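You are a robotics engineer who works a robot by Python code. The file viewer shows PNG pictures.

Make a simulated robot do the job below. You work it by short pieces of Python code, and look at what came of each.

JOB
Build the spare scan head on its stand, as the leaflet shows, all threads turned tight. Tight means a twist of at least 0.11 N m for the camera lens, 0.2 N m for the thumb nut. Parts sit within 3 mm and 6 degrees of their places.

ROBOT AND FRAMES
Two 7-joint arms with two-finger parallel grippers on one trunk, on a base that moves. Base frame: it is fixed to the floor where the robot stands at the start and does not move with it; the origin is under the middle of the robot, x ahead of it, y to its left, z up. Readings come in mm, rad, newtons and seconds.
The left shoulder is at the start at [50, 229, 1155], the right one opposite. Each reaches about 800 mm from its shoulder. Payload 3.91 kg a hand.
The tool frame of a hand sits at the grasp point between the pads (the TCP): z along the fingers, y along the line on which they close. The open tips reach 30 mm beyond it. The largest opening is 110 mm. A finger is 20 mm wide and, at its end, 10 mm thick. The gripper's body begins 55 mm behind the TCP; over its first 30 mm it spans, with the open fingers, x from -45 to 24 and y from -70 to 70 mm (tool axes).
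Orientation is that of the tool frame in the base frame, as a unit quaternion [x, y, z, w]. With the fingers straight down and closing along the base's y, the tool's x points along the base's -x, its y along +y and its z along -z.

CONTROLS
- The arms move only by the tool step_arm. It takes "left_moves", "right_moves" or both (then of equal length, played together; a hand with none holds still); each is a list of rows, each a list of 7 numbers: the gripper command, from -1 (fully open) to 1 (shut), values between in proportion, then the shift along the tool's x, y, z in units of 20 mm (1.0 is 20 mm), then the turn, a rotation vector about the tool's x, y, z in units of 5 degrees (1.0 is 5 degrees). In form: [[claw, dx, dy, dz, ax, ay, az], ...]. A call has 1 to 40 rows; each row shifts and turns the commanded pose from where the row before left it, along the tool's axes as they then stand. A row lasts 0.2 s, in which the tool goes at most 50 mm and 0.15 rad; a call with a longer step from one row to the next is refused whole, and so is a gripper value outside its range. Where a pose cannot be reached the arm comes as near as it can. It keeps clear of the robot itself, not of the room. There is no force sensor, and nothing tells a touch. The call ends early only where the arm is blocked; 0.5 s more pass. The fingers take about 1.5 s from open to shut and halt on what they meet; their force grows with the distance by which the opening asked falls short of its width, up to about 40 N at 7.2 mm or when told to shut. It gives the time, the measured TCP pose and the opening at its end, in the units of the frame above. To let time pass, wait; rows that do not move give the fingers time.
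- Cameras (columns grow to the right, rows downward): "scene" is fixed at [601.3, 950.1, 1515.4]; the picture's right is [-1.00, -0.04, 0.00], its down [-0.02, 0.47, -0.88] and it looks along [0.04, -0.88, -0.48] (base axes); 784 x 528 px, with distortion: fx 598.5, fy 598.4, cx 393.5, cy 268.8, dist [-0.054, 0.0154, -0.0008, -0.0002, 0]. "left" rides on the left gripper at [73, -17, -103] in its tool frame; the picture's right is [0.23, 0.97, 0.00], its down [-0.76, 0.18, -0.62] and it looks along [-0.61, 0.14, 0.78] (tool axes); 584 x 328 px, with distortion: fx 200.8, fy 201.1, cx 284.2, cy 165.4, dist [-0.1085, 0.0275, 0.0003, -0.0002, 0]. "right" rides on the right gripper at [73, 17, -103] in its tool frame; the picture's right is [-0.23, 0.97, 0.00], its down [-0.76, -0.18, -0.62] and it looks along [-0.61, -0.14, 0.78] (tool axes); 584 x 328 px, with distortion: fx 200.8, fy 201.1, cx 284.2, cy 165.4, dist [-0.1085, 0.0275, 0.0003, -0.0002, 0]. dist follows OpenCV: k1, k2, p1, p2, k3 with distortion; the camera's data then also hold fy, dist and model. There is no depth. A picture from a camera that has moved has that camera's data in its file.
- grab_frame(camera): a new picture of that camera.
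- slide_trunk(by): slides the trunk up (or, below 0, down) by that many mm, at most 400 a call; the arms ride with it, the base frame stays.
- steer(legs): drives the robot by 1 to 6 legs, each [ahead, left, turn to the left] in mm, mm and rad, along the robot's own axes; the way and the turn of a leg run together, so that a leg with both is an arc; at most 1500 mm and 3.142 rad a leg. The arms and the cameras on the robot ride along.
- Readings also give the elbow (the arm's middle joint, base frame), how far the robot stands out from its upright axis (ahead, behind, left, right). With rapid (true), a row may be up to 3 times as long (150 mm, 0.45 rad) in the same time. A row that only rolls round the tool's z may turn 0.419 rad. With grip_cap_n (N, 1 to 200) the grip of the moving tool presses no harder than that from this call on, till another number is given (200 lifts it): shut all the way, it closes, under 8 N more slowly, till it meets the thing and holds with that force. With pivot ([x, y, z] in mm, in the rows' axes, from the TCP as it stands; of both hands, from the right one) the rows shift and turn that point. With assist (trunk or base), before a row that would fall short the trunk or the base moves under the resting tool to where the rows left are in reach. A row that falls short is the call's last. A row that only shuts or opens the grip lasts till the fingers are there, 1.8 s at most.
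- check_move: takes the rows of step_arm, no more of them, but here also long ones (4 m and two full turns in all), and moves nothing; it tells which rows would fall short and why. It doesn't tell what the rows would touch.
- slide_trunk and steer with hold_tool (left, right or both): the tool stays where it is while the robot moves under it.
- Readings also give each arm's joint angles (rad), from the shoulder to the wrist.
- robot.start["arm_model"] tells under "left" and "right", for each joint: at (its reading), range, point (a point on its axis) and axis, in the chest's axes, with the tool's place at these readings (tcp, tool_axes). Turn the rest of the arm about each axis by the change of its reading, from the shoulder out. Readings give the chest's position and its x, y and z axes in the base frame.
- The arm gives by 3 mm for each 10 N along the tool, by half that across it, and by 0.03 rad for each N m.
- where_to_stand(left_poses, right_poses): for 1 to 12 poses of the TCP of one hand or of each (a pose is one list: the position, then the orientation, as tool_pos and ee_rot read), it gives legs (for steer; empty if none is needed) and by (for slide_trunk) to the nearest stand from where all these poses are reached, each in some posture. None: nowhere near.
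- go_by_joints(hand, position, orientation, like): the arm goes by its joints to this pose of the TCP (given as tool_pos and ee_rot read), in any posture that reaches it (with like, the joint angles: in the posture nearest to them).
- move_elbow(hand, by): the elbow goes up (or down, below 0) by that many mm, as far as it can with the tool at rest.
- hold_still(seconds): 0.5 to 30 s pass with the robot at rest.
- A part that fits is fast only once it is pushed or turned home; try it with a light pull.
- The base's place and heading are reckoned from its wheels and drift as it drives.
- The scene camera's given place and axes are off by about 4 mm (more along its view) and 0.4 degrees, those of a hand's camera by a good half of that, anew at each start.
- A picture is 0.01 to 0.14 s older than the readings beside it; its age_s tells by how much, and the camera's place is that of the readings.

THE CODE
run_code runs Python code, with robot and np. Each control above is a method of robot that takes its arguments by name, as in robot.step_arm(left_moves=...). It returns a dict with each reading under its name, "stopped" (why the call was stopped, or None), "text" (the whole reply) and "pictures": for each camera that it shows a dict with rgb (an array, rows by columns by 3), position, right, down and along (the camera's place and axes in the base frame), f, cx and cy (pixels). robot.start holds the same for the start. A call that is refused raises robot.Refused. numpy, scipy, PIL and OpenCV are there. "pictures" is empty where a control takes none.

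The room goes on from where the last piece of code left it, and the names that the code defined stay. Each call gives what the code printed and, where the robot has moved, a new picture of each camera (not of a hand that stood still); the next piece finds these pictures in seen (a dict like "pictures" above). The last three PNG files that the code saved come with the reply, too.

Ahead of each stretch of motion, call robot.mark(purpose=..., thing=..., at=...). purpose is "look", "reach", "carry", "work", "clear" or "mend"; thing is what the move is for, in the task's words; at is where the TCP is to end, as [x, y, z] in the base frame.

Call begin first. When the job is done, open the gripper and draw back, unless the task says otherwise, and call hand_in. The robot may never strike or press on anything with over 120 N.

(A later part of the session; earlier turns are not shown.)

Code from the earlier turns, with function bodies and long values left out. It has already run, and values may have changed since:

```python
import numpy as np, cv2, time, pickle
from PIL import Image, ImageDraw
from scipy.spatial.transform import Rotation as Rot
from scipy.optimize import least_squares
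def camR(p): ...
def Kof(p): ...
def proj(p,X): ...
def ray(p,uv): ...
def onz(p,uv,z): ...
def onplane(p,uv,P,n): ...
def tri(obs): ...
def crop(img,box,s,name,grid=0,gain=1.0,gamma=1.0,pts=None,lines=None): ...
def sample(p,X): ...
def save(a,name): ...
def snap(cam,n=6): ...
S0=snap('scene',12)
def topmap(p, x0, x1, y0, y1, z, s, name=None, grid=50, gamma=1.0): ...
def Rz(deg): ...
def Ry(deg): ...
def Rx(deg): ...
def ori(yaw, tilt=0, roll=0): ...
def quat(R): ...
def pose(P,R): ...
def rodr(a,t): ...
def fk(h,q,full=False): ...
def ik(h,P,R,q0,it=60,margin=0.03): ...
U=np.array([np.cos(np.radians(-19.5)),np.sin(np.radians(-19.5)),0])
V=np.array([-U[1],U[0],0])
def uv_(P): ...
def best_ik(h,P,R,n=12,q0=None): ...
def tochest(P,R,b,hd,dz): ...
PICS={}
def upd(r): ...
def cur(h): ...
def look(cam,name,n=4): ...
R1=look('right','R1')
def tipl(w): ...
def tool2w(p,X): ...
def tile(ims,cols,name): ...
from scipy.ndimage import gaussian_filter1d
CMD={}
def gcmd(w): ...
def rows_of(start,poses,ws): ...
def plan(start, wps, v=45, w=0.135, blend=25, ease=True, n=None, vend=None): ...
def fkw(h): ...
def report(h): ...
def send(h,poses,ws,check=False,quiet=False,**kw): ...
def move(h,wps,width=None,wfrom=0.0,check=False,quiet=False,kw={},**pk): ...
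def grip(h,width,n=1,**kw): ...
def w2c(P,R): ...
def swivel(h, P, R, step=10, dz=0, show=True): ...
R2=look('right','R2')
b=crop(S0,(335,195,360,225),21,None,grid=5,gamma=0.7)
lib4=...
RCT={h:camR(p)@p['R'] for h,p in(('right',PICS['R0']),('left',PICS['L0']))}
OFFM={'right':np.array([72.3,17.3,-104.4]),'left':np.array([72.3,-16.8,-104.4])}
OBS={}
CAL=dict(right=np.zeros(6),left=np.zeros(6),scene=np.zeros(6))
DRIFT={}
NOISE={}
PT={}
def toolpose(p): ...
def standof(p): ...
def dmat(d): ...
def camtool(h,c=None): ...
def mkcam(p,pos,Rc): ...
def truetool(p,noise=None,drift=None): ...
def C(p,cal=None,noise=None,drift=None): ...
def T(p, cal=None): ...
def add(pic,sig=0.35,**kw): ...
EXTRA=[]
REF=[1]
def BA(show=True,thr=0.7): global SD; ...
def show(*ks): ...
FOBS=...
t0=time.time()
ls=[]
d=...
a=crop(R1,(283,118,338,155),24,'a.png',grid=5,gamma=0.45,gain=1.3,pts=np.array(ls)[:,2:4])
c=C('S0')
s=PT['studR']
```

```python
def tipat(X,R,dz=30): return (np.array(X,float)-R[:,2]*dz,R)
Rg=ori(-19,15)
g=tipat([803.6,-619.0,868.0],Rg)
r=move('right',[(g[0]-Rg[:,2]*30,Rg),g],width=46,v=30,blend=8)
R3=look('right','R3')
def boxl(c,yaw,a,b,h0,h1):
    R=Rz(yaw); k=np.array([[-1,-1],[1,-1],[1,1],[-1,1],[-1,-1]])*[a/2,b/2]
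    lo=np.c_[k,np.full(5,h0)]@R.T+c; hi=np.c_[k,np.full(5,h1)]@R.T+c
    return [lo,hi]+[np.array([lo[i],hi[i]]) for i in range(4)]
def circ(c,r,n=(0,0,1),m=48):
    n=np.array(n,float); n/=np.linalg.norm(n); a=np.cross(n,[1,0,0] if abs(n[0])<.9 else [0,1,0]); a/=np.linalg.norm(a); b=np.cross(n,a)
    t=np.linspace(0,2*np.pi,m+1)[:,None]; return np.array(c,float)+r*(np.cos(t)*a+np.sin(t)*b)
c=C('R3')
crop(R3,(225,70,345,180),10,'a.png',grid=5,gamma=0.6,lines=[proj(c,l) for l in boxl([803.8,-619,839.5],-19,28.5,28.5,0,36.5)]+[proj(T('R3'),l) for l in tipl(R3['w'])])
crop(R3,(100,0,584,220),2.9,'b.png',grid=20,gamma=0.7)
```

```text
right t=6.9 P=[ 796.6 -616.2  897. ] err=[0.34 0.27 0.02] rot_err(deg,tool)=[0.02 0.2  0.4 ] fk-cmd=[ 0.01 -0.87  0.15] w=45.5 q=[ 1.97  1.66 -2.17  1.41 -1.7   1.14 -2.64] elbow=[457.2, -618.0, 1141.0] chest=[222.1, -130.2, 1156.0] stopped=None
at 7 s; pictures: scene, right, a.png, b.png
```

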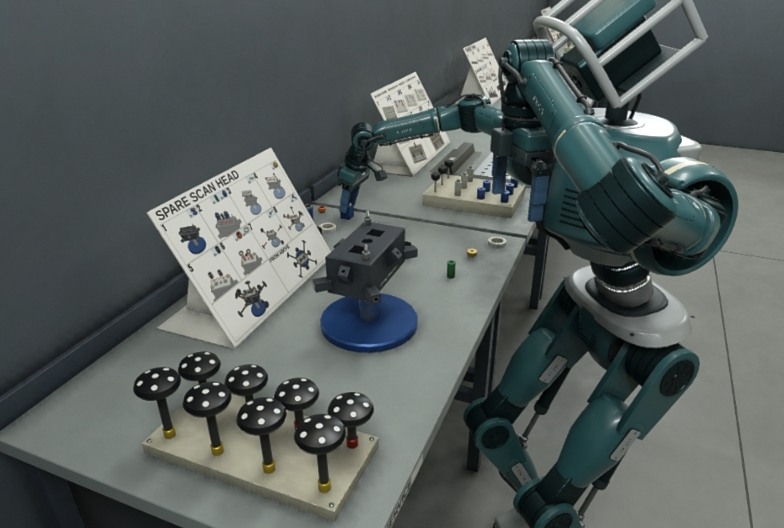

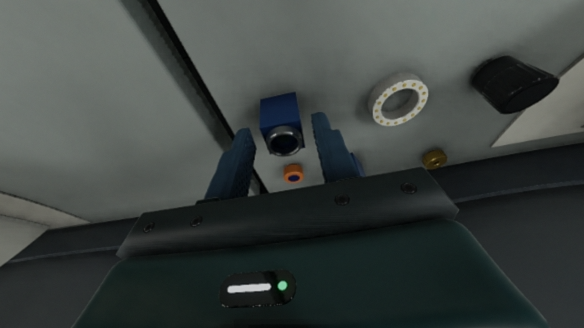

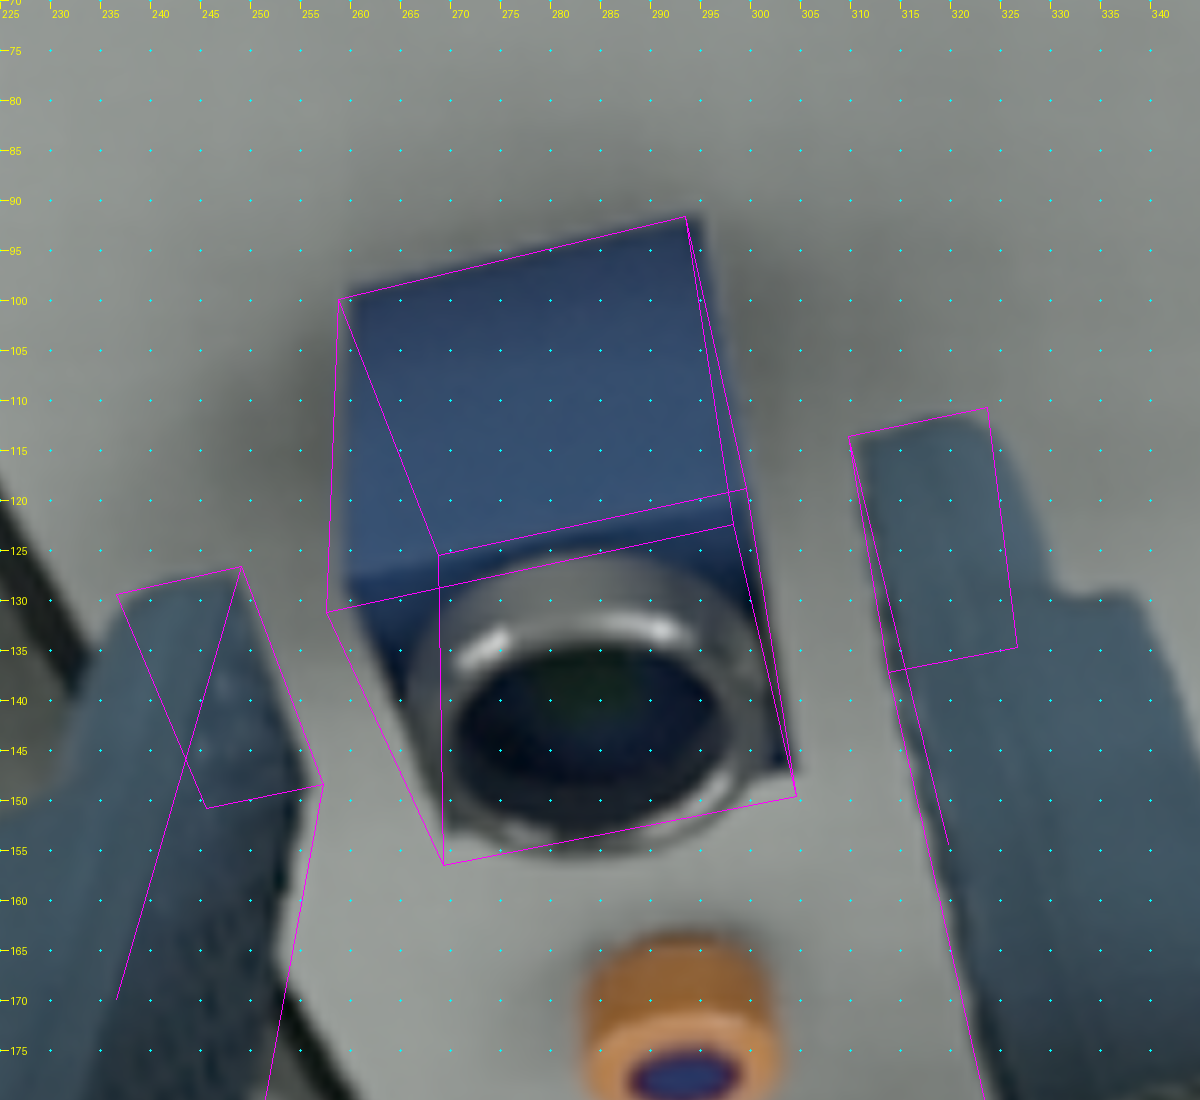

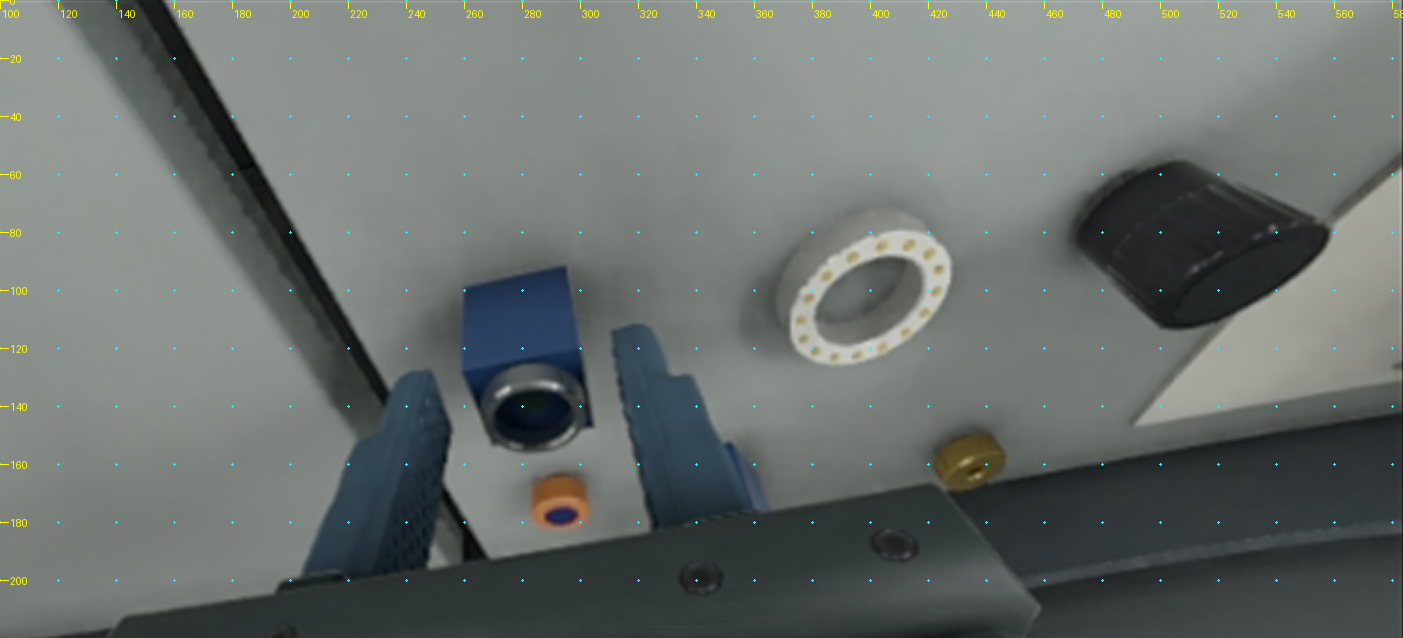

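```python
def showpts(pic,names,half=12,s=14,cols=4,name='a.png',gamma=0.6,gain=1.0,extra={}):
    c=C(pic); ims=[]
    for k in names:
        X=extra[k] if k in extra else PT[k]
        uv=proj(c,X); x0,y0=int(round(uv[0]))-half,int(round(uv[1]))-half
        im=crop(PICS[pic],(x0,y0,x0+2*half,y0+2*half),s,None,grid=5,gamma=gamma,gain=gain,pts=[uv]); ImageDraw.Draw(im).text((30,im.height-14),f'{k} {uv.round(1)}',fill=(255,128,0)); ims.append(im)
    tile(ims,cols,name)
add('R3',m1bNR=(259.5,99.0),m1bNL=(295.2,91.0),m1tNR=(259.3,128.2),m1tFR=(269.3,153.8),m1tFL=(305,147.3),m1ring=(284.3,143.6))
BA(); 
showpts('R3',['cap','nut2','ring2','lens2'],half=35,s=10,cols=2)
```

```text
cost 22.53908811030141 n 80
right [-0.21  0.68  0.57 -0.12 -0.05 -0.05] +- [0.53 0.38 0.69 0.08 0.14 0.11]
left [-0.98  1.1   2.42 -0.04 -0.1  -0.13] +- [0.57 0.47 0.7  0.13 0.17 0.13]
scene [-9.87  4.23 -0.51 -0.22 -0.1   0.52] +- [3.61 5.58 4.1  0.17 0.24 0.16]
drift {0: array([-1.5 ,  6.84,  0.75])}
L0 [ 0.02  0.01 -0.   -0.   -0.    0.01] rms 0.19 []
R0 [-0.02 -0.    0.02 -0.01 -0.   -0.  ] rms 0.13 []
R1 [ 0.14  0.03  0.02  0.02 -0.01 -0.01] rms 0.19 []
R2 [-0.37  0.2  -0.31  0.    0.02  0.01] rms 0.18 []
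R3 [ 0.24 -0.25  0.26  0.   -0.01 -0.  ] rms 0.15 []
S0  rms 0.13 []
Traceback (most recent call last):
  File "code18", line 11, in <module>
    showpts('R3',['cap','nut2','ring2','lens2'],half=35,s=10,cols=2)
    ~~~~~~~^^^^^^^^^^^^^^^^^^^^^^^^^^^^^^^^^^^^^^^^^^^^^^^^^^^^^^^^^
  File "code18", line 5, in showpts
    X=extra[k] if k in extra else PT[k]
                                  ~~^^^
KeyError: 'nut2'
at 7 s; pictures: none, as the robot has not moved
```

```python
add('R3',nut2=(436,162.3),cap=(293.4,177.7)); BA(show=False); show('m1bNR','m1bNL','m1tNR','m1tFR','m1tFL','m1ring','cap','nut2','hole')
showpts('R3',['cap','nut2','ring2','lens2'],half=35,s=10,cols=2)
```

```text
m1bNR [ 787.78 -628.76  835.53] uv [ 952.48 -329.73] sd [1.16 0.91 1.99]
m1bNL [ 796.94 -600.51  837.49] uv [ 951.68 -300.05] sd [1.15 0.63 1.79]
m1tNR [ 786.54 -627.3   873.17] uv [ 950.82 -328.77] sd [1.17 0.91 1.7 ]
m1tFR [ 815.24 -638.96  871.05] uv [ 981.77 -330.17] sd [1.71 1.17 2.01]
m1tFL [ 823.19 -610.22  873.39] uv [ 979.67 -300.43] sd [1.31 0.68 1.44]
m1ring [ 803.98 -618.21  879.62] uv [ 964.23 -314.38] sd [1.24 0.78 1.49]
cap [ 882.86 -653.02  853.2 ] uv [1050.2  -320.86] sd [1.64 0.96 1.48]
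nut2 [ 966.32 -499.87  848.86] uv [1077.75 -148.63] sd [3.3  1.06 2.15]
hole [ 694.89  -73.19 1024.25] uv [679.47 162.97] sd [1.42 1.04 1.81]
at 7 s; pictures: a.png
```

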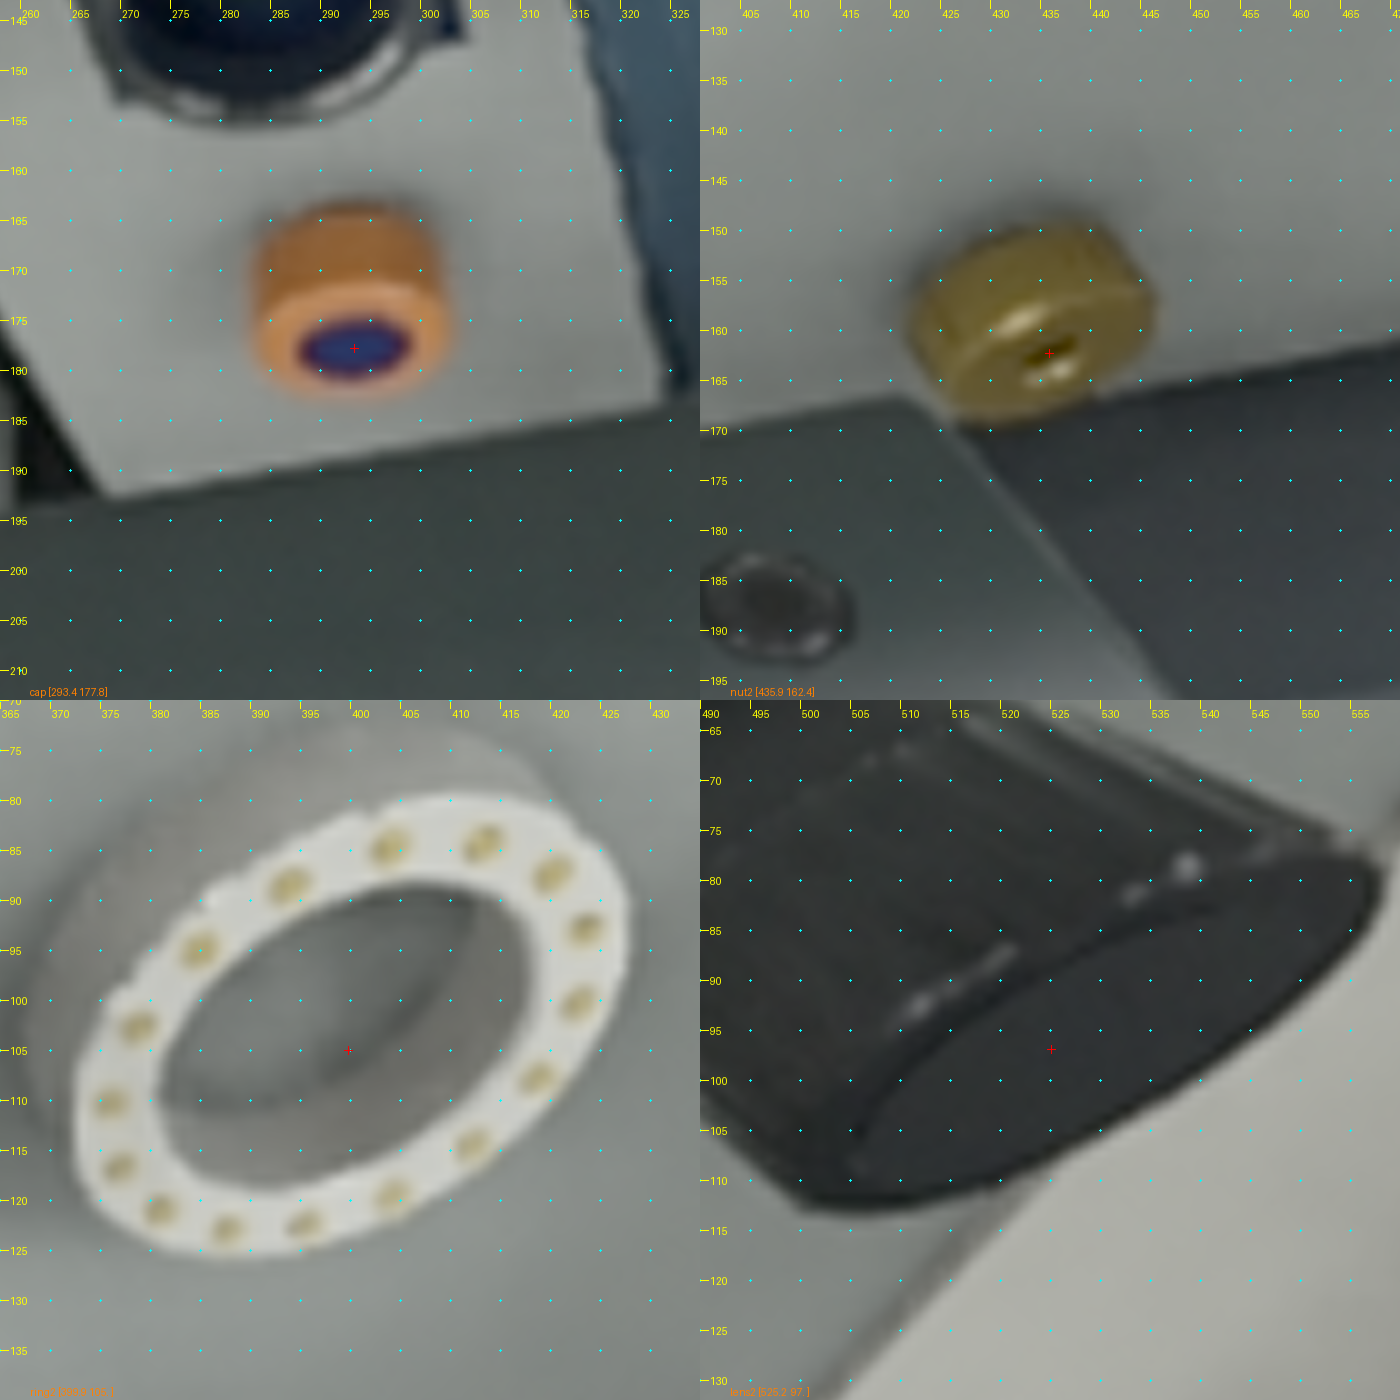

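```python
d3=[(404,84.7),(413.4,84.3),(420.3,87.4),(423.6,92.8),(422.8,100.2),(418.8,107.8),(412.2,114.5),(404.2,119.6),(395.4,122.4),(387.8,122.9),(381.1,121),(377,116.6),(376.1,110.3),(378.7,102.7),(385,95),(394,88.5)]
d2=[(365.8,58),(372.5,57.8),(377.7,60),(380.8,64),(381.7,69.6),(379.8,75.6),(376,81),(370.8,85.1),(364.8,87.4),(359,87.7),(354,86.1),(350.5,82.5),(349.4,77.4),(350.2,71.8),(353.7,65.9),(359.2,61)]
for i in range(0,16,2):
    add('R3',sig=.2,**{f'led{i}':d3[i]}); add('R2',sig=.2,**{f'led{i}':d2[i]})
EXTRA.append(lambda D:np.array([D[f'led{i}'][2]-D['ring2'][2] for i in range(0,16,2)])/0.1)
EXTRA.append(lambda D:(np.mean([D[f'led{i}'] for i in range(0,16,2)],0)-D['ring2'])/0.1)
EXTRA.append(lambda D:np.r_[D['m1tNR'][2]-D['m1tFL'][2],D['m1tNR'][2]-D['m1tFR'][2],D['m1bNR'][2]-D['m1bNL'][2],(D['m1bNR']-D['m1tNR'])[:2],((D['m1tNR']+D['m1tFL'])/2-D['m1ring'])[:2],(D['m1bNL']+D['m1tFR'])[:2]/2-D['m1ring'][:2]]/0.1)
EXTRA.append(lambda D:np.array([D[k][2]-D['hole'][2] for k in('p1a','p1b','p1c','p1d','p2c','p2d')])/0.1)
EXTRA.append(lambda D:np.array([D['ring1'][2]-D['ring2'][2],D['nut1'][2]-D['nut2'][2]])/0.2)
BA(); show('m1bNR','m1bNL','m1tNR','m1tFR','m1tFL','m1ring','cap','nut2','nut1','ring2','led0','led8','hole','laser','lens2','plate')
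c=C('R3'); print(c['P'],c['P']+c['R'][:,2]*30, CMD['right'][0])
```

```text
cost 31.535242181059502 n 119
right [-0.22  0.6   0.48 -0.14 -0.03 -0.07] +- [0.51 0.38 0.69 0.08 0.13 0.11]
left [-1.07  1.08  2.36 -0.04 -0.06 -0.15] +- [0.55 0.45 0.68 0.12 0.15 0.13]
scene [-8.53  7.49 -1.77 -0.31  0.03  0.52] +- [3.5  5.37 3.99 0.16 0.15 0.13]
drift {0: array([-2.05,  6.77,  0.8 ])}
L0 [ 0.02  0.01 -0.   -0.   -0.    0.01] rms 0.22 []
R0 [-0.02 -0.    0.02 -0.01 -0.   -0.  ] rms 0.14 []
R1 [ 0.17  0.02  0.04  0.01 -0.01 -0.  ] rms 0.19 []
R2 [-0.4   0.22 -0.33  0.    0.03  0.01] rms 0.17 []
R3 [ 0.23 -0.26  0.27  0.01 -0.02 -0.01] rms 0.14 []
S0  rms 0.21 [('m1bNR', [0.1, -0.9])]
m1bNR [ 786.62 -627.59  837.87] uv [ 950.99 -329.02] sd [0.88 0.67 1.45]
m1bNL [ 796.62 -600.32  837.87] uv [ 951.32 -299.96] sd [0.94 0.57 1.44]
m1tNR [ 786.62 -627.57  873.01] uv [ 950.98 -328.99] sd [0.88 0.67 1.2 ]
m1tFR [ 813.45 -637.72  873.02] uv [ 979.67 -329.6 ] sd [1.07 0.75 1.21]
m1tFL [ 823.45 -610.38  873.02] uv [ 979.97 -300.5 ] sd [1.09 0.6  1.2 ]
m1ring [ 805.03 -618.99  878.34] uv [ 965.48 -314.76] sd [0.97 0.62 1.19]
cap [ 882.94 -653.04  853.06] uv [1050.29 -320.85] sd [1.47 0.9  1.37]
nut2 [ 963.68 -500.43  850.48] uv [1075.45 -150.04] sd [2.45 0.88 1.55]
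nut1 [ 464.27 -390.6   850.5 ] uv [ 568.03 -213.22] sd [1.16 1.77 1.55]
ring2 [ 848.59 -530.66  848.71] uv [ 977.06 -216.95] sd [1.   0.51 1.1 ]
led0 [ 829.87 -524.81  848.71] uv [ 957.46 -217.7 ] sd [0.93 0.51 1.1 ]
led8 [ 867.14 -536.61  848.71] uv [ 996.53 -216.37] sd [1.11 0.52 1.1 ]
hole [ 695.26  -72.9  1023.47] uv [679.72 163.36] sd [1.32 1.   1.61]
laser [ 520.43 -281.95  875.15] uv [584.69 -92.05] sd [0.92 1.02 1.66]
lens2 [ 864.73 -455.93  874.85] uv [ 967.32 -141.12] sd [1.26 0.78 1.36]
plate [ 705.97 -470.44  851.8 ] uv [ 822.52 -207.8 ] sd [1.99 2.12 3.21]
[ 796.13 -616.18  896.7 ] [ 803.37 -618.73  867.7 ] [ 796.26 -616.47  896.98]
at 7 s; pictures: none, as the robot has not moved
```

```python
g=tipat([805.1,-619.2,864.8],Rg)
r=send('right',[g,g],[46,0])
R4=look('right','R4')
c=C('R4')
crop(R4,(240,80,330,170),12,'a.png',grid=5,gamma=0.6,lines=[proj(c,l) for l in boxl([805,-619,838],-19.7,29,29,0,35)][:2]+[proj(T('R4'),l) for l in tipl(29)])
```

```text
right t=7.7 P=[ 798.9 -615.8  892.6] err=[ 1.14  0.87 -1.18] rot_err(deg,tool)=[0.02 0.2  0.4 ] fk-cmd=[-0.32 -0.29 -1.05] w=27.9 q=[ 1.96  1.65 -2.18  1.4  -1.69  1.12 -2.64] elbow=[461.0, -614.0, 1141.6] chest=[222.1, -130.2, 1156.0] stopped=None
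at 8 s; pictures: scene, right, a.png
```

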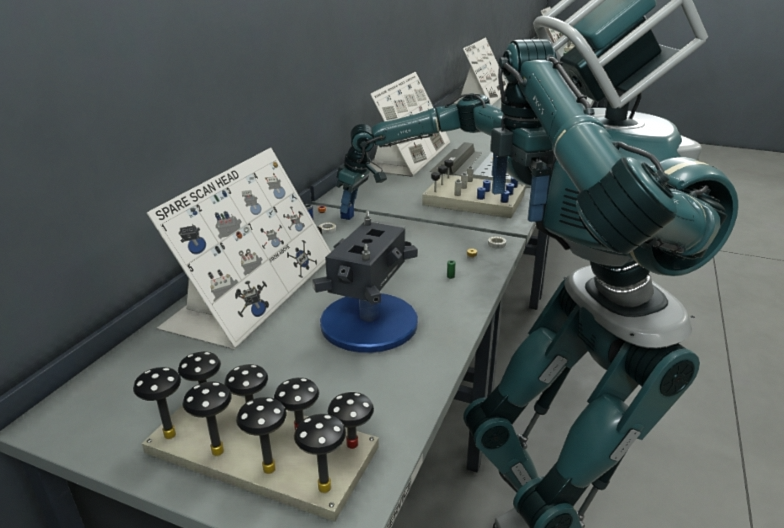

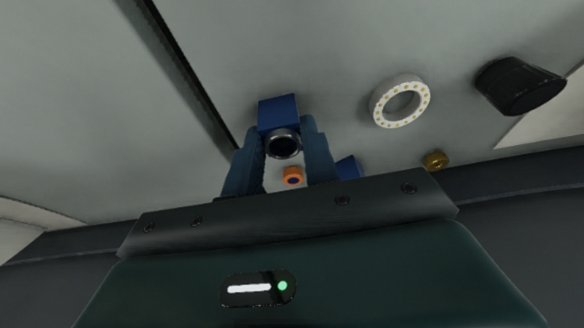

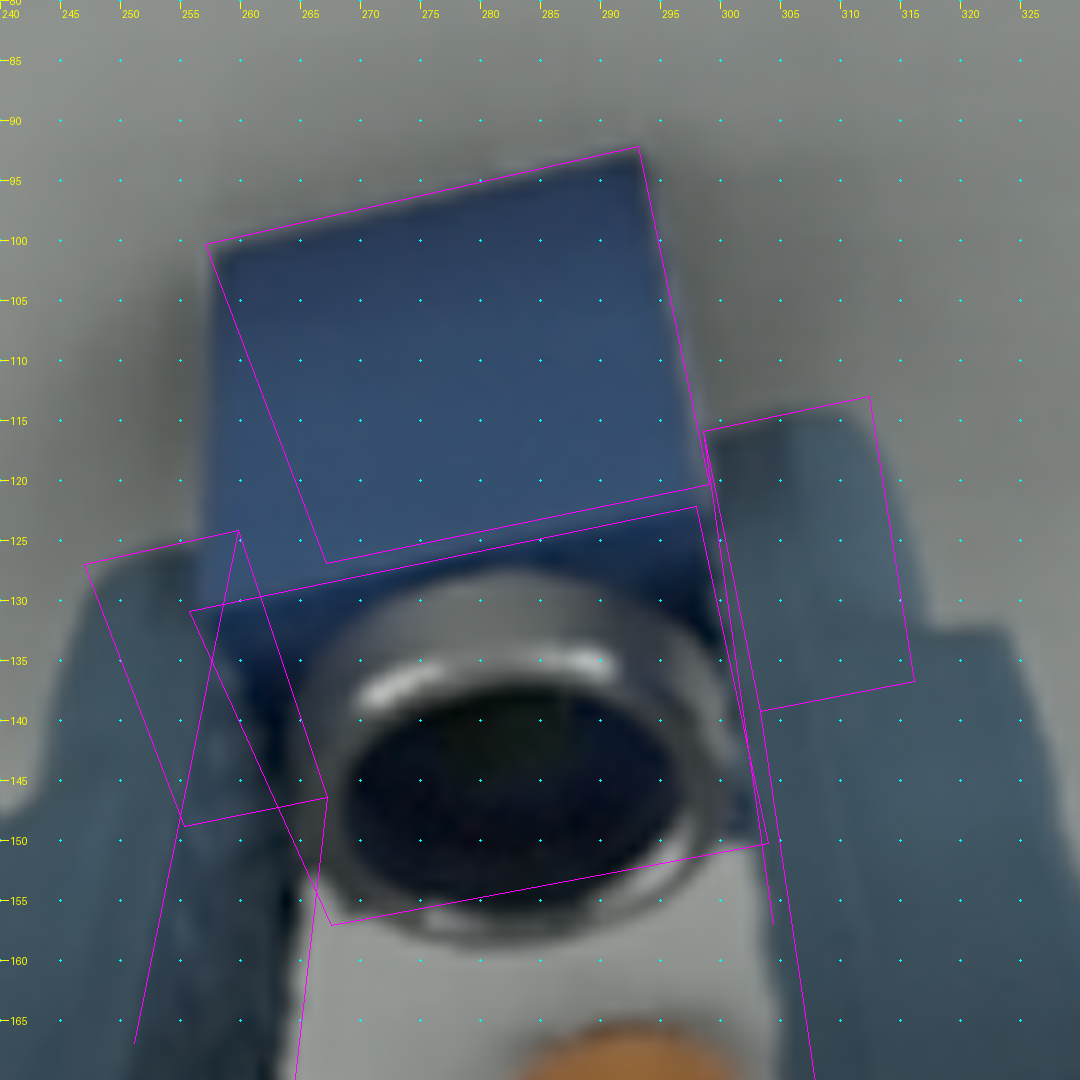

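```python
def W(u,v,z): return u*U+v*V+np.array([0,0,z])
c=C('R4'); 
inh=c['R'].T@(np.array([805.2,-619.1,838])-c['P']); inR=c['R'].T@Rz(-19.3); print(inh)
yawH=-19.5
Rp=ori(yawH+0.3,15)
pk2=W(680,203.3,1023.5)
def put(X,R,inh): return (np.array(X,float)-R@inh,R)
hov=put(pk2+[0,0,35],Rp,inh); print(hov[0])
P0=CMD['right'][0]
wps=[(P0+[0,0,50],Rg),(W(820,-120,1085),Rg),(W(690,80,1135),Rp),hov]
r=move('right',wps,check=True)
if 'every row' in r['text']:
    robot.mark(purpose='carry',thing='camera module',at=list(put(pk2-[0,0,23],Rp,inh)[0]))
    r=move('right',wps)
    R5=look('right','R5')
    crop(R5,(100,0,584,220),2.9,'b.png',grid=20,gamma=0.6)
    crop(R5,(140,30,380,170),6,'a.png',grid=10,gamma=0.5)
```

```text
[ 6.84 -1.02 53.96]
[ 702.25  -31.97 1112.4 ]
17 rows: every row is in reach
right t=11.5 P=[ 703.1  -32.3 1112.7] err=[ 0.85 -0.33  0.3 ] rot_err(deg,tool)=[0.08 0.18 0.19] fk-cmd=[ 1.1  -0.77 -0.48] w=27.9 q=[ 2.05  0.36 -1.75  1.58 -1.37  1.65 -1.27] elbow=[633.1, -317.0, 1286.6] chest=[222.5, -130.4, 1154.1] stopped=None
at 12 s; pictures: scene, right, b.png, a.png
```

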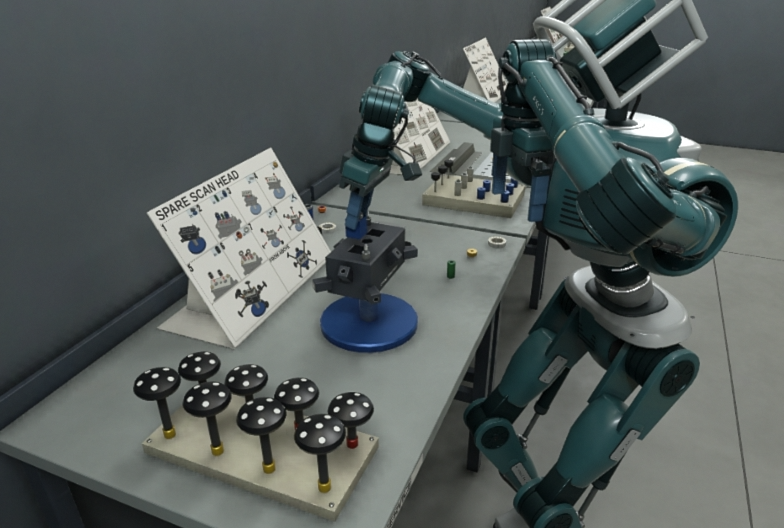

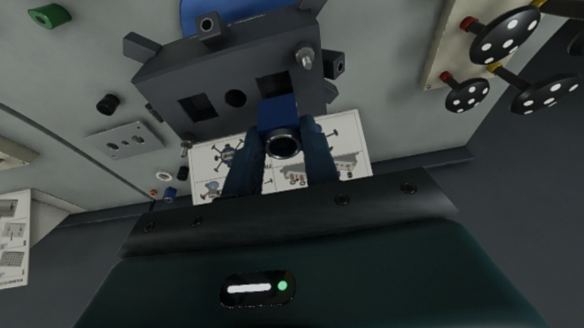

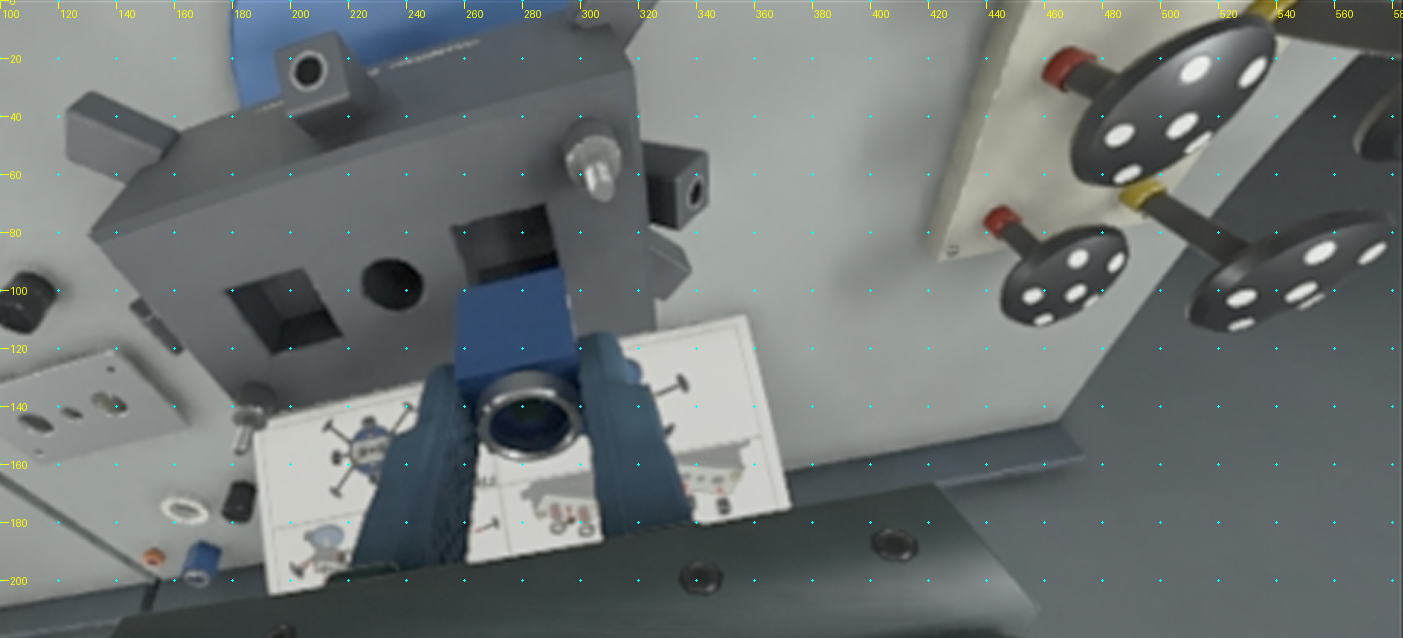

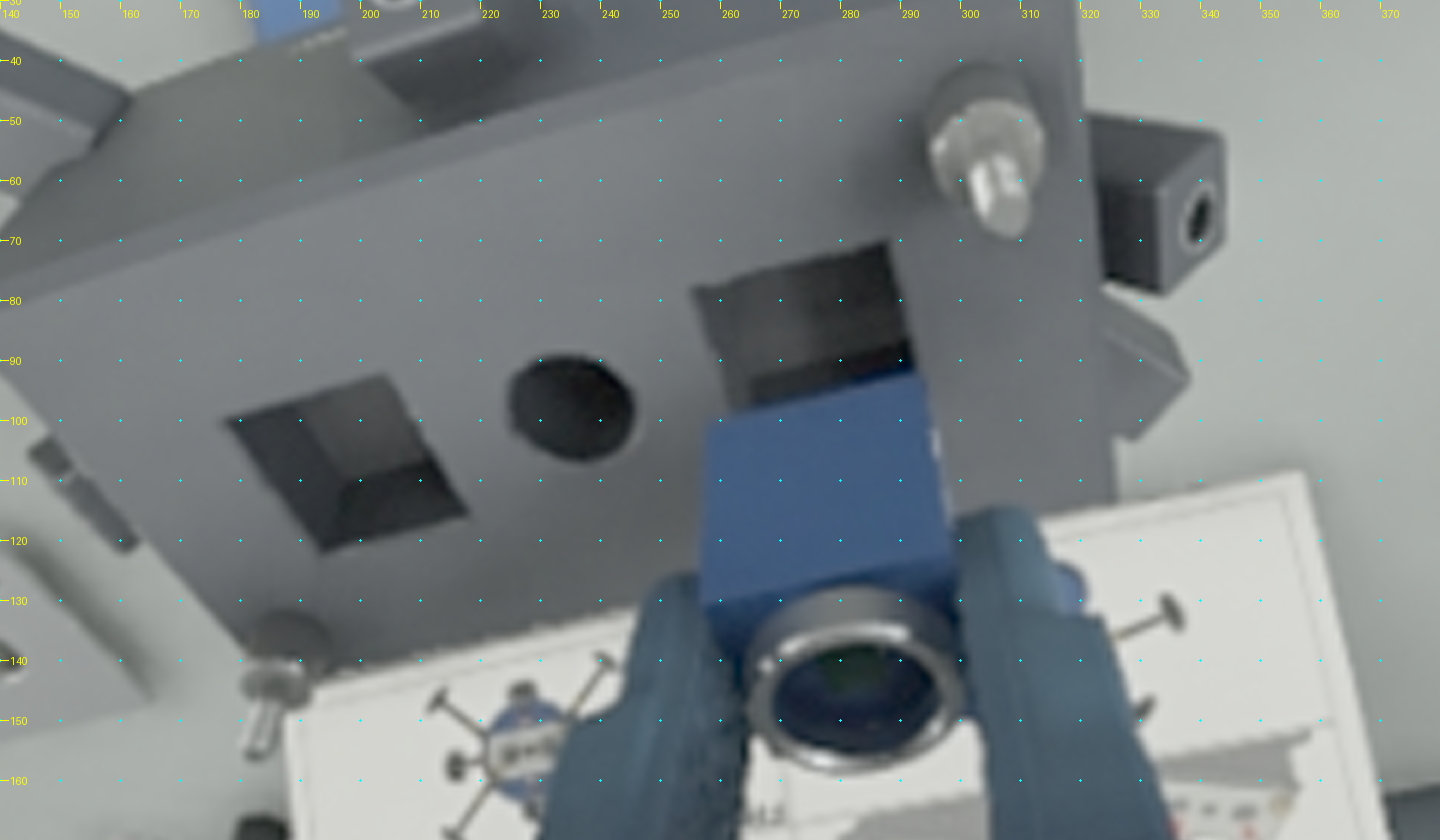

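```python
add('R5',p1a=(176.6,99.9),p1b=(204.3,92.1),p1c=(218.4,115.8),p1d=(193.4,122.2),p2a=(255,77.9),p2b=(288,69.7),hole=(235.5,98.2),sockN=(206.3,24),studR=(182.5,154.7),studL=(307.3,65.5),sockL=(339.8,66.2),ring2=(163.6,175.8),cap=(152.8,193),plate=(124.3,142.6))
add('R1',p2a=(343.9,141.8),p2b=(355.6,147.5))
add('S0',studL=(365.3,244),sockL=(342.7,270.7))
EXTRA.append(lambda D:np.array([D[k][2]-D['hole'][2] for k in('p2a','p2b')]+[D['studL'][2]-D['studR'][2]])/0.1)
BA(); show('p1a','p1b','p1c','p1d','p2a','p2b','p2c','p2d','hole','studL','studR','sockN','sockL','plate')
crop(R5,(245,62,310,140),14,'a.png',grid=5,gamma=0.5)
```

```text
cost 39.0656619188004 n 146
right [ 0.01  0.73  0.68 -0.12 -0.12 -0.06] +- [0.44 0.36 0.66 0.07 0.09 0.08]
left [-1.03  1.09  2.35 -0.03 -0.08 -0.16] +- [0.54 0.45 0.68 0.12 0.15 0.13]
scene [-12.05   2.31   3.8   -0.06  -0.09   0.61] +- [1.92 3.58 2.71 0.1  0.13 0.09]
drift {0: array([-1.92,  6.73,  0.8 ])}
L0 [ 0.04 -0.01  0.02 -0.   -0.    0.01] rms 0.19 []
R0 [-0.05  0.02  0.01 -0.    0.   -0.  ] rms 0.14 []
R1 [ 0.08 -0.06 -0.01  0.01  0.01 -0.02] rms 0.19 []
R2 [-0.44  0.26 -0.39  0.    0.04  0.02] rms 0.17 []
R3 [ 0.28 -0.29  0.34  0.01 -0.02 -0.01] rms 0.14 []
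R5 [ 0.07  0.07  0.   -0.04 -0.02  0.02] rms 0.15 []
S0  rms 0.24 [('m1bNR', [0.2, -1.0])]
p1a [ 662.28 -120.79 1025.96] uv [664.61 107.21] sd [0.6  0.6  0.75]
p1b [ 672.21  -92.81 1025.95] uv [664.63 136.9 ] sd [0.61 0.56 0.75]
p1c [ 699.58 -102.31 1025.97] uv [693.61 137.08] sd [0.65 0.58 0.75]
p1d [ 690.23 -130.39 1025.95] uv [694.17 107.49] sd [0.63 0.61 0.75]
p2a [ 688.19  -45.13 1025.97] uv [663.78 187.18] sd [0.65 0.51 0.75]
p2b [ 698.01  -16.73 1025.97] uv [663.56 217.23] sd [0.68 0.51 0.75]
p2c [ 725.47  -27.16 1025.97] uv [692.92 216.57] sd [0.85 0.85 0.75]
p2d [ 716.13  -53.71 1025.96] uv [692.98 188.41] sd [0.83 0.82 0.75]
hole [ 694.17  -73.62 1025.96] uv [678.93 162.32] sd [0.64 0.53 0.75]
studL [ 689.01    2.24 1054.91] uv [648.74 232.11] sd [0.67 0.5  0.81]
studR [ 699.64 -150.71 1054.9 ] uv [709.82  91.48] sd [0.64 0.68 0.81]
sockN [ 634.88  -53.21 1011.94] uv [616.23 161.77] sd [0.62 0.55 0.99]
sockL [ 728.33   23.57 1012.01] uv [678.68 265.34] sd [0.83 0.57 1.05]
plate [ 704.47 -468.75  854.8 ] uv [ 820.54 -206.71] sd [1.02 1.45 1.7 ]
at 12 s; pictures: a.png
```

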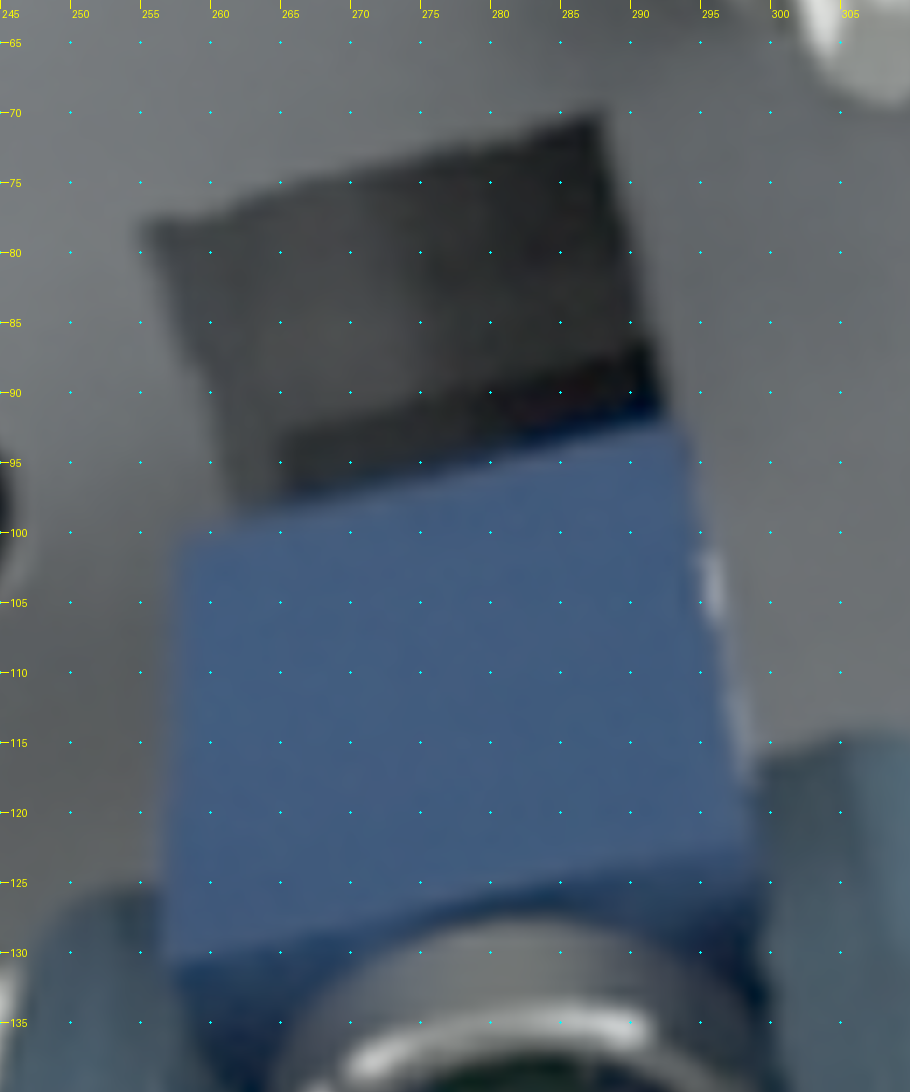

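```python
lib5=r'''
from scipy.ndimage import map_coordinates, gaussian_filter
def seg(a,b,n=10,t0=.12,t1=.88):
    t=np.linspace(t0,t1,n)[:,None]; return np.array(a,float)*(1-t)+np.array(b,float)*t
def arc(c,r,a0=0,a1=360,n=24,R=np.eye(3)):
    t=np.radians(np.linspace(a0,a1,n,endpoint=(a1-a0)<360)); return np.array(c,float)+r*np.c_[np.cos(t),np.sin(t),0*t]@np.asarray(R).T
def findedge(img,uv,nrm,rad,chan=None,pol=0):
    s=np.arange(-rad-1,rad+1.01,0.1); tg=np.c_[-nrm[:,1],nrm[:,0]]
    prof=0
    for o in(-.7,0,.7):
        X=uv[:,None,:]+s[None,:,None]*nrm[:,None,:]+o*tg[:,None,:]
        prof=prof+cv2.remap(img,X[...,0].astype(np.float32),X[...,1].astype(np.float32),cv2.INTER_CUBIC)/3
    if chan is None: prof=np.concatenate([prof.mean(-1,keepdims=True)*1.0,(prof-prof.mean(-1,keepdims=True))*0.35],-1)
    else: prof=(prof@np.array(chan,float))[...,None]
    g=gaussian_filter1d(prof,4,axis=1,order=1)*10
    m=np.linalg.norm(g,axis=-1) if pol==0 else pol*g[...,0]
    m=m[:,10:-10]; s=s[10:-10]; k=m.argmax(1); ok=(k>0)&(k<len(s)-1)
    return s[k],m[np.arange(len(k)),k]*ok
def efit(model,x0,prior=None,rads=(2.5,1.5,1.0,1.0),mingrad=1.0,verbose=True):
    # model(x) -> list of (cam, Nx3 curve points[, dict(chan,pol)])
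    x=np.array(x0,float); x0=x.copy()
    for rad in rads:
        meas=[]
        for it in model(x):
            c,X=it[0],it[1]; o=it[2] if len(it)>2 else {}
            uv=proj(c,X); t=np.gradient(uv,axis=0); t/=np.linalg.norm(t,axis=1,keepdims=True)+1e-9; n=np.c_[t[:,1],-t[:,0]]
            d,m=findedge(np.asarray(c['rgb'],np.float32),uv,n,rad,**o)
            w=(m>mingrad)*np.minimum(1,m/(3*mingrad)); meas.append((uv+n*d[:,None],n,w))
        def f(x):
            r=[((proj(it[0],it[1])-q)*n).sum(1)*w/0.25 for it,(q,n,w) in zip(model(x),meas)]
            if prior is not None: r.append((x-x0)/np.array(prior,float))
            return np.concatenate(r)
        s=least_squares(f,x,loss='cauchy',f_scale=1.5); x=s.x
    sd=np.sqrt(np.diag(np.linalg.pinv(s.jac.T@s.jac)))
    if verbose:
        print('fit',x,'sd',sd)
        print('  per-curve mean/rms/used',[(round(float(np.median(e[w>0])),2),round(float(np.std(e[w>0])),2),int((w>0).sum())) if (w>0).any() else None for it,(q,n,w) in zip(model(x),meas) for e in [((proj(it[0],it[1])-q)*n).sum(1)]])
    global LASTFIT; LASTFIT=[(it[0]['name'],proj(it[0],it[1]),q[w>0]) for it,(q,n,w) in zip(model(x),meas)]
    return x
def showfit(pic,name='a.png',pad=8,size=900,gamma=0.55,gain=1.0,more=[]):
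    L=[l for l in LASTFIT if l[0]==pic]; A=np.concatenate([l[1] for l in L]+list(more)); lo=np.floor(A.min(0)-pad); hi=np.ceil(A.max(0)+pad)
    s=size/max(hi-lo); im=crop(PICS[pic],(lo[0],lo[1],hi[0],hi[1]),s,None,grid=10,gamma=gamma,gain=gain,lines=[l[1] for l in L]+list(more)); d=ImageDraw.Draw(im)
    for l in L:
        for u,v in (l[2]-lo)*s: d.ellipse([u-1.5,v-1.5,u+1.5,v+1.5],fill=(0,255,0))
    if name: im.save(name)
    return im
def RV(v): return Rot.from_rotvec(np.radians(v)).as_matrix()
'''
open('lib5.py','w').write(lib5); exec(lib5)
c5=C('R5'); c1=C('R1')
def headm(x):
    R=Rz(x[3]); o=x[:3]; a=x[4]/2; out=[]
    for s in(-1,1):
        k=[o+R@[i*a,s*x[5]+j*a,0] for i,j in((-1,-1),(-1,1),(1,1),(1,-1))]
        for e in range(4):
            out.append((c1,seg(k[e],k[(e+1)%4],5,.2,.8)))
            if s==-1 or e==0: out.append((c5,seg(k[e],k[(e+1)%4],12)))
            elif e==1: out.append((c5,seg(k[e],k[(e+1)%4],8,.1,.6)))
            elif e==3: out.append((c5,seg(k[e],k[(e+1)%4],8,.4,.9)))
    out+=[(c,arc(o,x[6],n=n)) for c,n in((c5,24),(c1,10))]
    return out
hx=efit(headm,[694.2,-73.6,1026,-19,29.8,40,9])
a=showfit('R5',None)
t4=T('R4'); t5=T('R5')
def modm(x,cams):
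    R=inR@RV(x[3:6]); o=x[:3]; a=x[6]/2; h=x[7]
    k=lambda i,j,z:o+R@[i*a,j*a,z]
    out=[]
    for c in cams:
        out+=[(c,seg(k(-1,-1,0),k(-1,1,0),14)),(c,seg(k(-1,-1,0),k(-1,-1,h),10,.1,.8)),(c,seg(k(-1,1,0),k(-1,1,h),10,.1,.75)),(c,seg(k(-1,-1,h),k(-1,1,h),10))]
    return out
mx=efit(lambda x:modm(x,[t4,t5]),np.r_[inh,0,0,0,29,35],prior=[1,1,1,1,1,1,.5,1])
b=showfit('R5',None); tile([a,b],2,'a.png')
print(c5['P']-CMD['right'][0], np.degrees(Rot.from_matrix(c5['R']@CMD['right'][1].T).as_rotvec()))
```

```text
fit [ 694.22  -73.78 1025.9   -19.05   29.8    40.06   10.23] sd [0.08 0.08 0.14 0.07 0.08 0.06 0.06]
  per-curve mean/rms/used [(0.0, 0.11, 5), (0.01, 0.08, 12), (-0.0, 0.04, 5), (-0.01, 0.11, 12), (0.1, 0.1, 5), (0.0, 0.08, 12), (0.0, 0.07, 5), (0.11, 0.18, 12), (0.1, 0.1, 5), (-0.01, 0.23, 12), (0.11, 0.1, 5), (-0.24, 0.17, 8), (0.11, 0.08, 5), (0.1, 0.09, 5), (-0.46, 0.34, 8), (0.01, 0.2, 24), (-0.15, 0.16, 10)]
fit [ 6.91 -0.46 54.1   0.05 -0.2   0.3  28.93 35.  ] sd [0.36 0.17 0.87 0.3  0.72 0.36 0.18 0.56]
  per-curve mean/rms/used [(0.11, 0.07, 14), (-0.11, 0.11, 10), (0.1, 0.16, 10), (-0.01, 0.06, 10), (-0.14, 0.09, 14), (0.09, 0.06, 10), (-0.09, 0.26, 10), (0.0, 0.09, 10)]
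[ 0.62  0.41 -0.15] [-0.02  0.1  -0.12]
at 12 s; pictures: a.png
```

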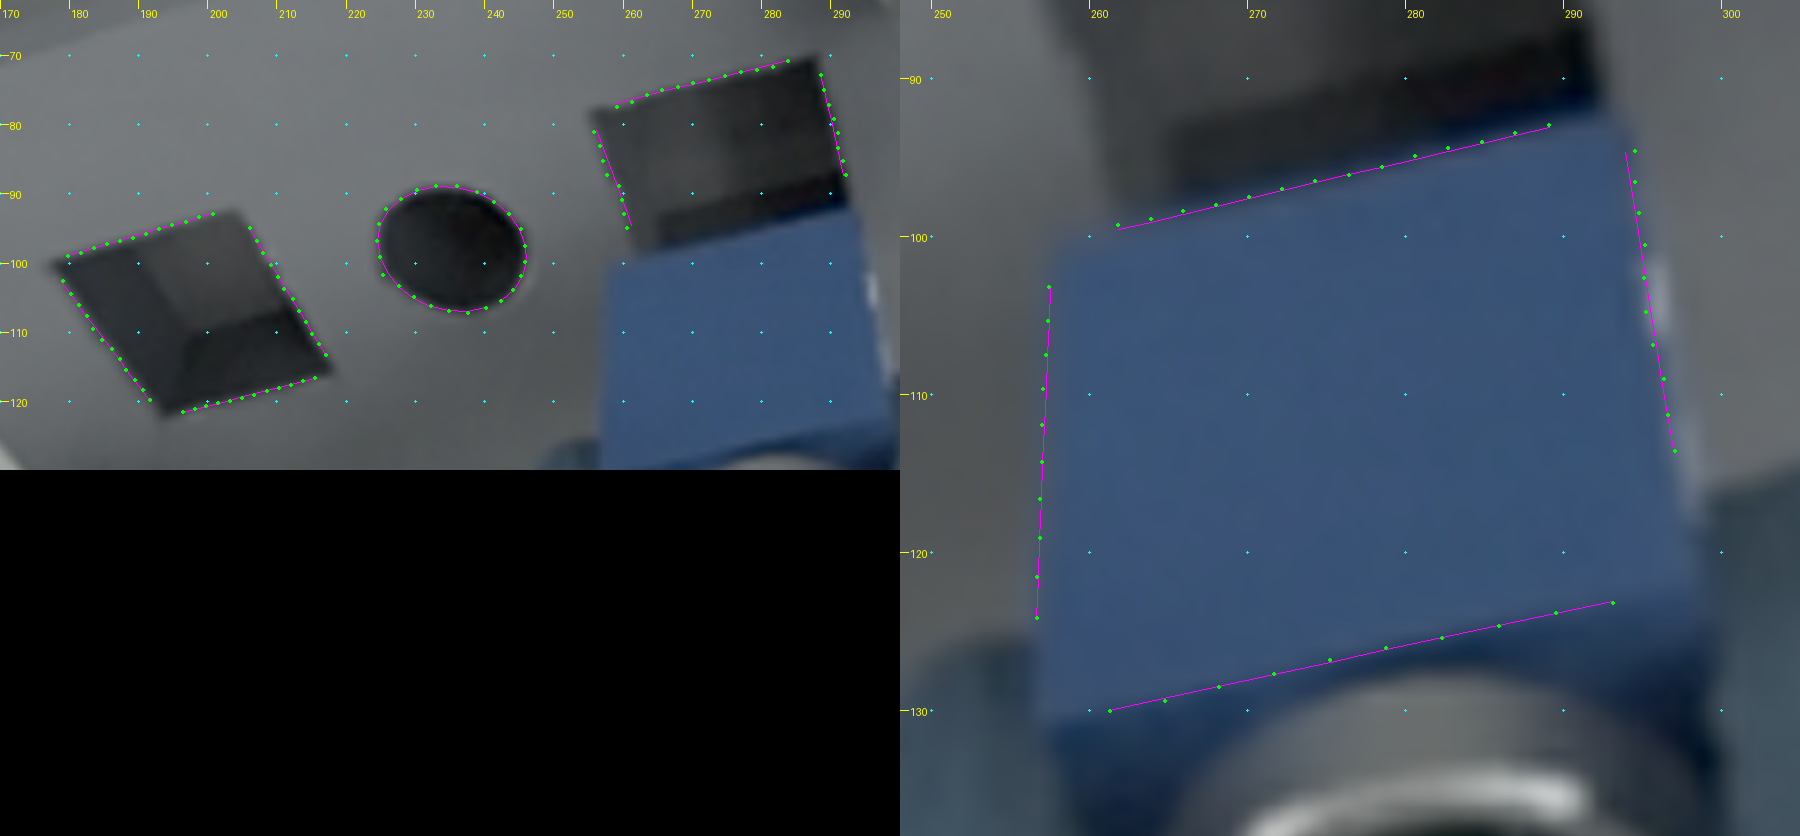

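```python
show('m1bNR','m1tFL','m1ring')
c=C('R4'); mc=np.r_[PT['m1ring'][:2],PT['m1bNR'][2]]; inh0=c['R'].T@(mc-c['P']); print(inh0)
mx=efit(lambda x:modm(x,[t4,t5]),np.r_[inh0,0,0,0,29,PT['m1tFL'][2]-PT['m1bNR'][2]],prior=[1,1,.5,1,.4,1,.3,.5])
HC=hx[:3].copy(); HY=hx[3]
def H(a,b,z): return HC+Rz(HY)@[a,b,z]
ERR={}
def seterr(pic):
    c=C(pic); h=c['cam']; ERR[h]=(c['P']-CMD[h][0],c['R']@CMD[h][1].T)
def aim(h,P,R): e,E=ERR[h]; return (np.array(P,float)-e,E.T@R)
seterr('R5')
mR=inR@RV(mx[3:6]); mP=mx[:3]
Rt=Rz(HY)@mR.T
def modat(b,z,da=0,db=0): return aim('right',H(da,b+db,z)-Rt@mP,Rt)
print(np.degrees(Rot.from_matrix(modat(40,2)[1]@CMD['right'][1].T).as_rotvec()))
r=move('right',[modat(40,2)],v=15)
R6=look('right','R6')
c6=C('R6'); print(c6['P']-CMD['right'][0])
def headm1(x,c):
    R=Rz(x[3]); o=x[:3]; a=14.9; out=[]
    for s in(-1,1):
        k=[o+R@[i*a,s*40+j*a,0] for i,j in((-1,-1),(-1,1),(1,1),(1,-1))]
        if s==-1: out+=[(c,seg(k[e],k[(e+1)%4],12)) for e in range(4)]
    return out+[(c,arc(o,10.23,n=24))]
h6=efit(lambda x:headm1(x,c6),hx[:4],prior=[.7,.7,.7,.2])
print('module bottom in head frame',Rz(-h6[3])@(c6['P']+c6['R']@mP-h6[:3]))
crop(R6,(245,75,315,135),16,'a.png',grid=5,gamma=0.5,pts=proj(c6,np.array([h6[:3]+Rz(h6[3])@[-14.9,40+j*14.9,0] for j in(-1,1)])))
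```

```text
m1bNR [ 786.64 -627.51  838.04] uv [ 950.98 -328.93] sd [0.77 0.63 1.28]
m1tFL [ 823.45 -610.33  873.11] uv [ 979.96 -300.45] sd [0.94 0.57 1.06]
m1ring [ 805.04 -618.92  878.42] uv [ 965.46 -314.69] sd [0.84 0.58 1.05]
[ 7.04 -0.9  53.87]
fit [ 6.98 -0.44 53.95  0.06 -0.1   0.33 28.91 34.89] sd [0.2  0.15 0.47 0.26 0.35 0.35 0.12 0.28]
  per-curve mean/rms/used [(0.11, 0.07, 14), (-0.09, 0.12, 10), (0.1, 0.14, 10), (-0.01, 0.06, 10), (-0.15, 0.09, 14), (0.11, 0.06, 10), (-0.1, 0.28, 10), (0.01, 0.09, 10)]
[ 0.1   0.12 -0.14]
right t=12.6 P=[ 702.4  -33.7 1081.5] err=[ 2.21 -0.06 -0.5 ] rot_err(deg,tool)=[-0.01  0.06  0.05] fk-cmd=[ 0.86 -0.7  -1.65] w=27.9 q=[ 2.    0.38 -1.78  1.64 -1.42  1.6  -1.23] elbow=[636.9, -317.5, 1274.8] chest=[222.4, -130.5, 1154.1] stopped=None
[ 1.59  0.1  -0.28]
fit [ 694.86  -74.52 1026.5   -19.02] sd [0.17 0.24 0.29 0.11]
  per-curve mean/rms/used [(0.11, 0.2, 12), (-0.01, 0.12, 12), (0.09, 0.06, 12), (-0.09, 0.38, 10), (0.01, 0.17, 21)]
module bottom in head frame [ 0.29 40.59  1.28]
at 13 s; pictures: scene, right, a.png
```

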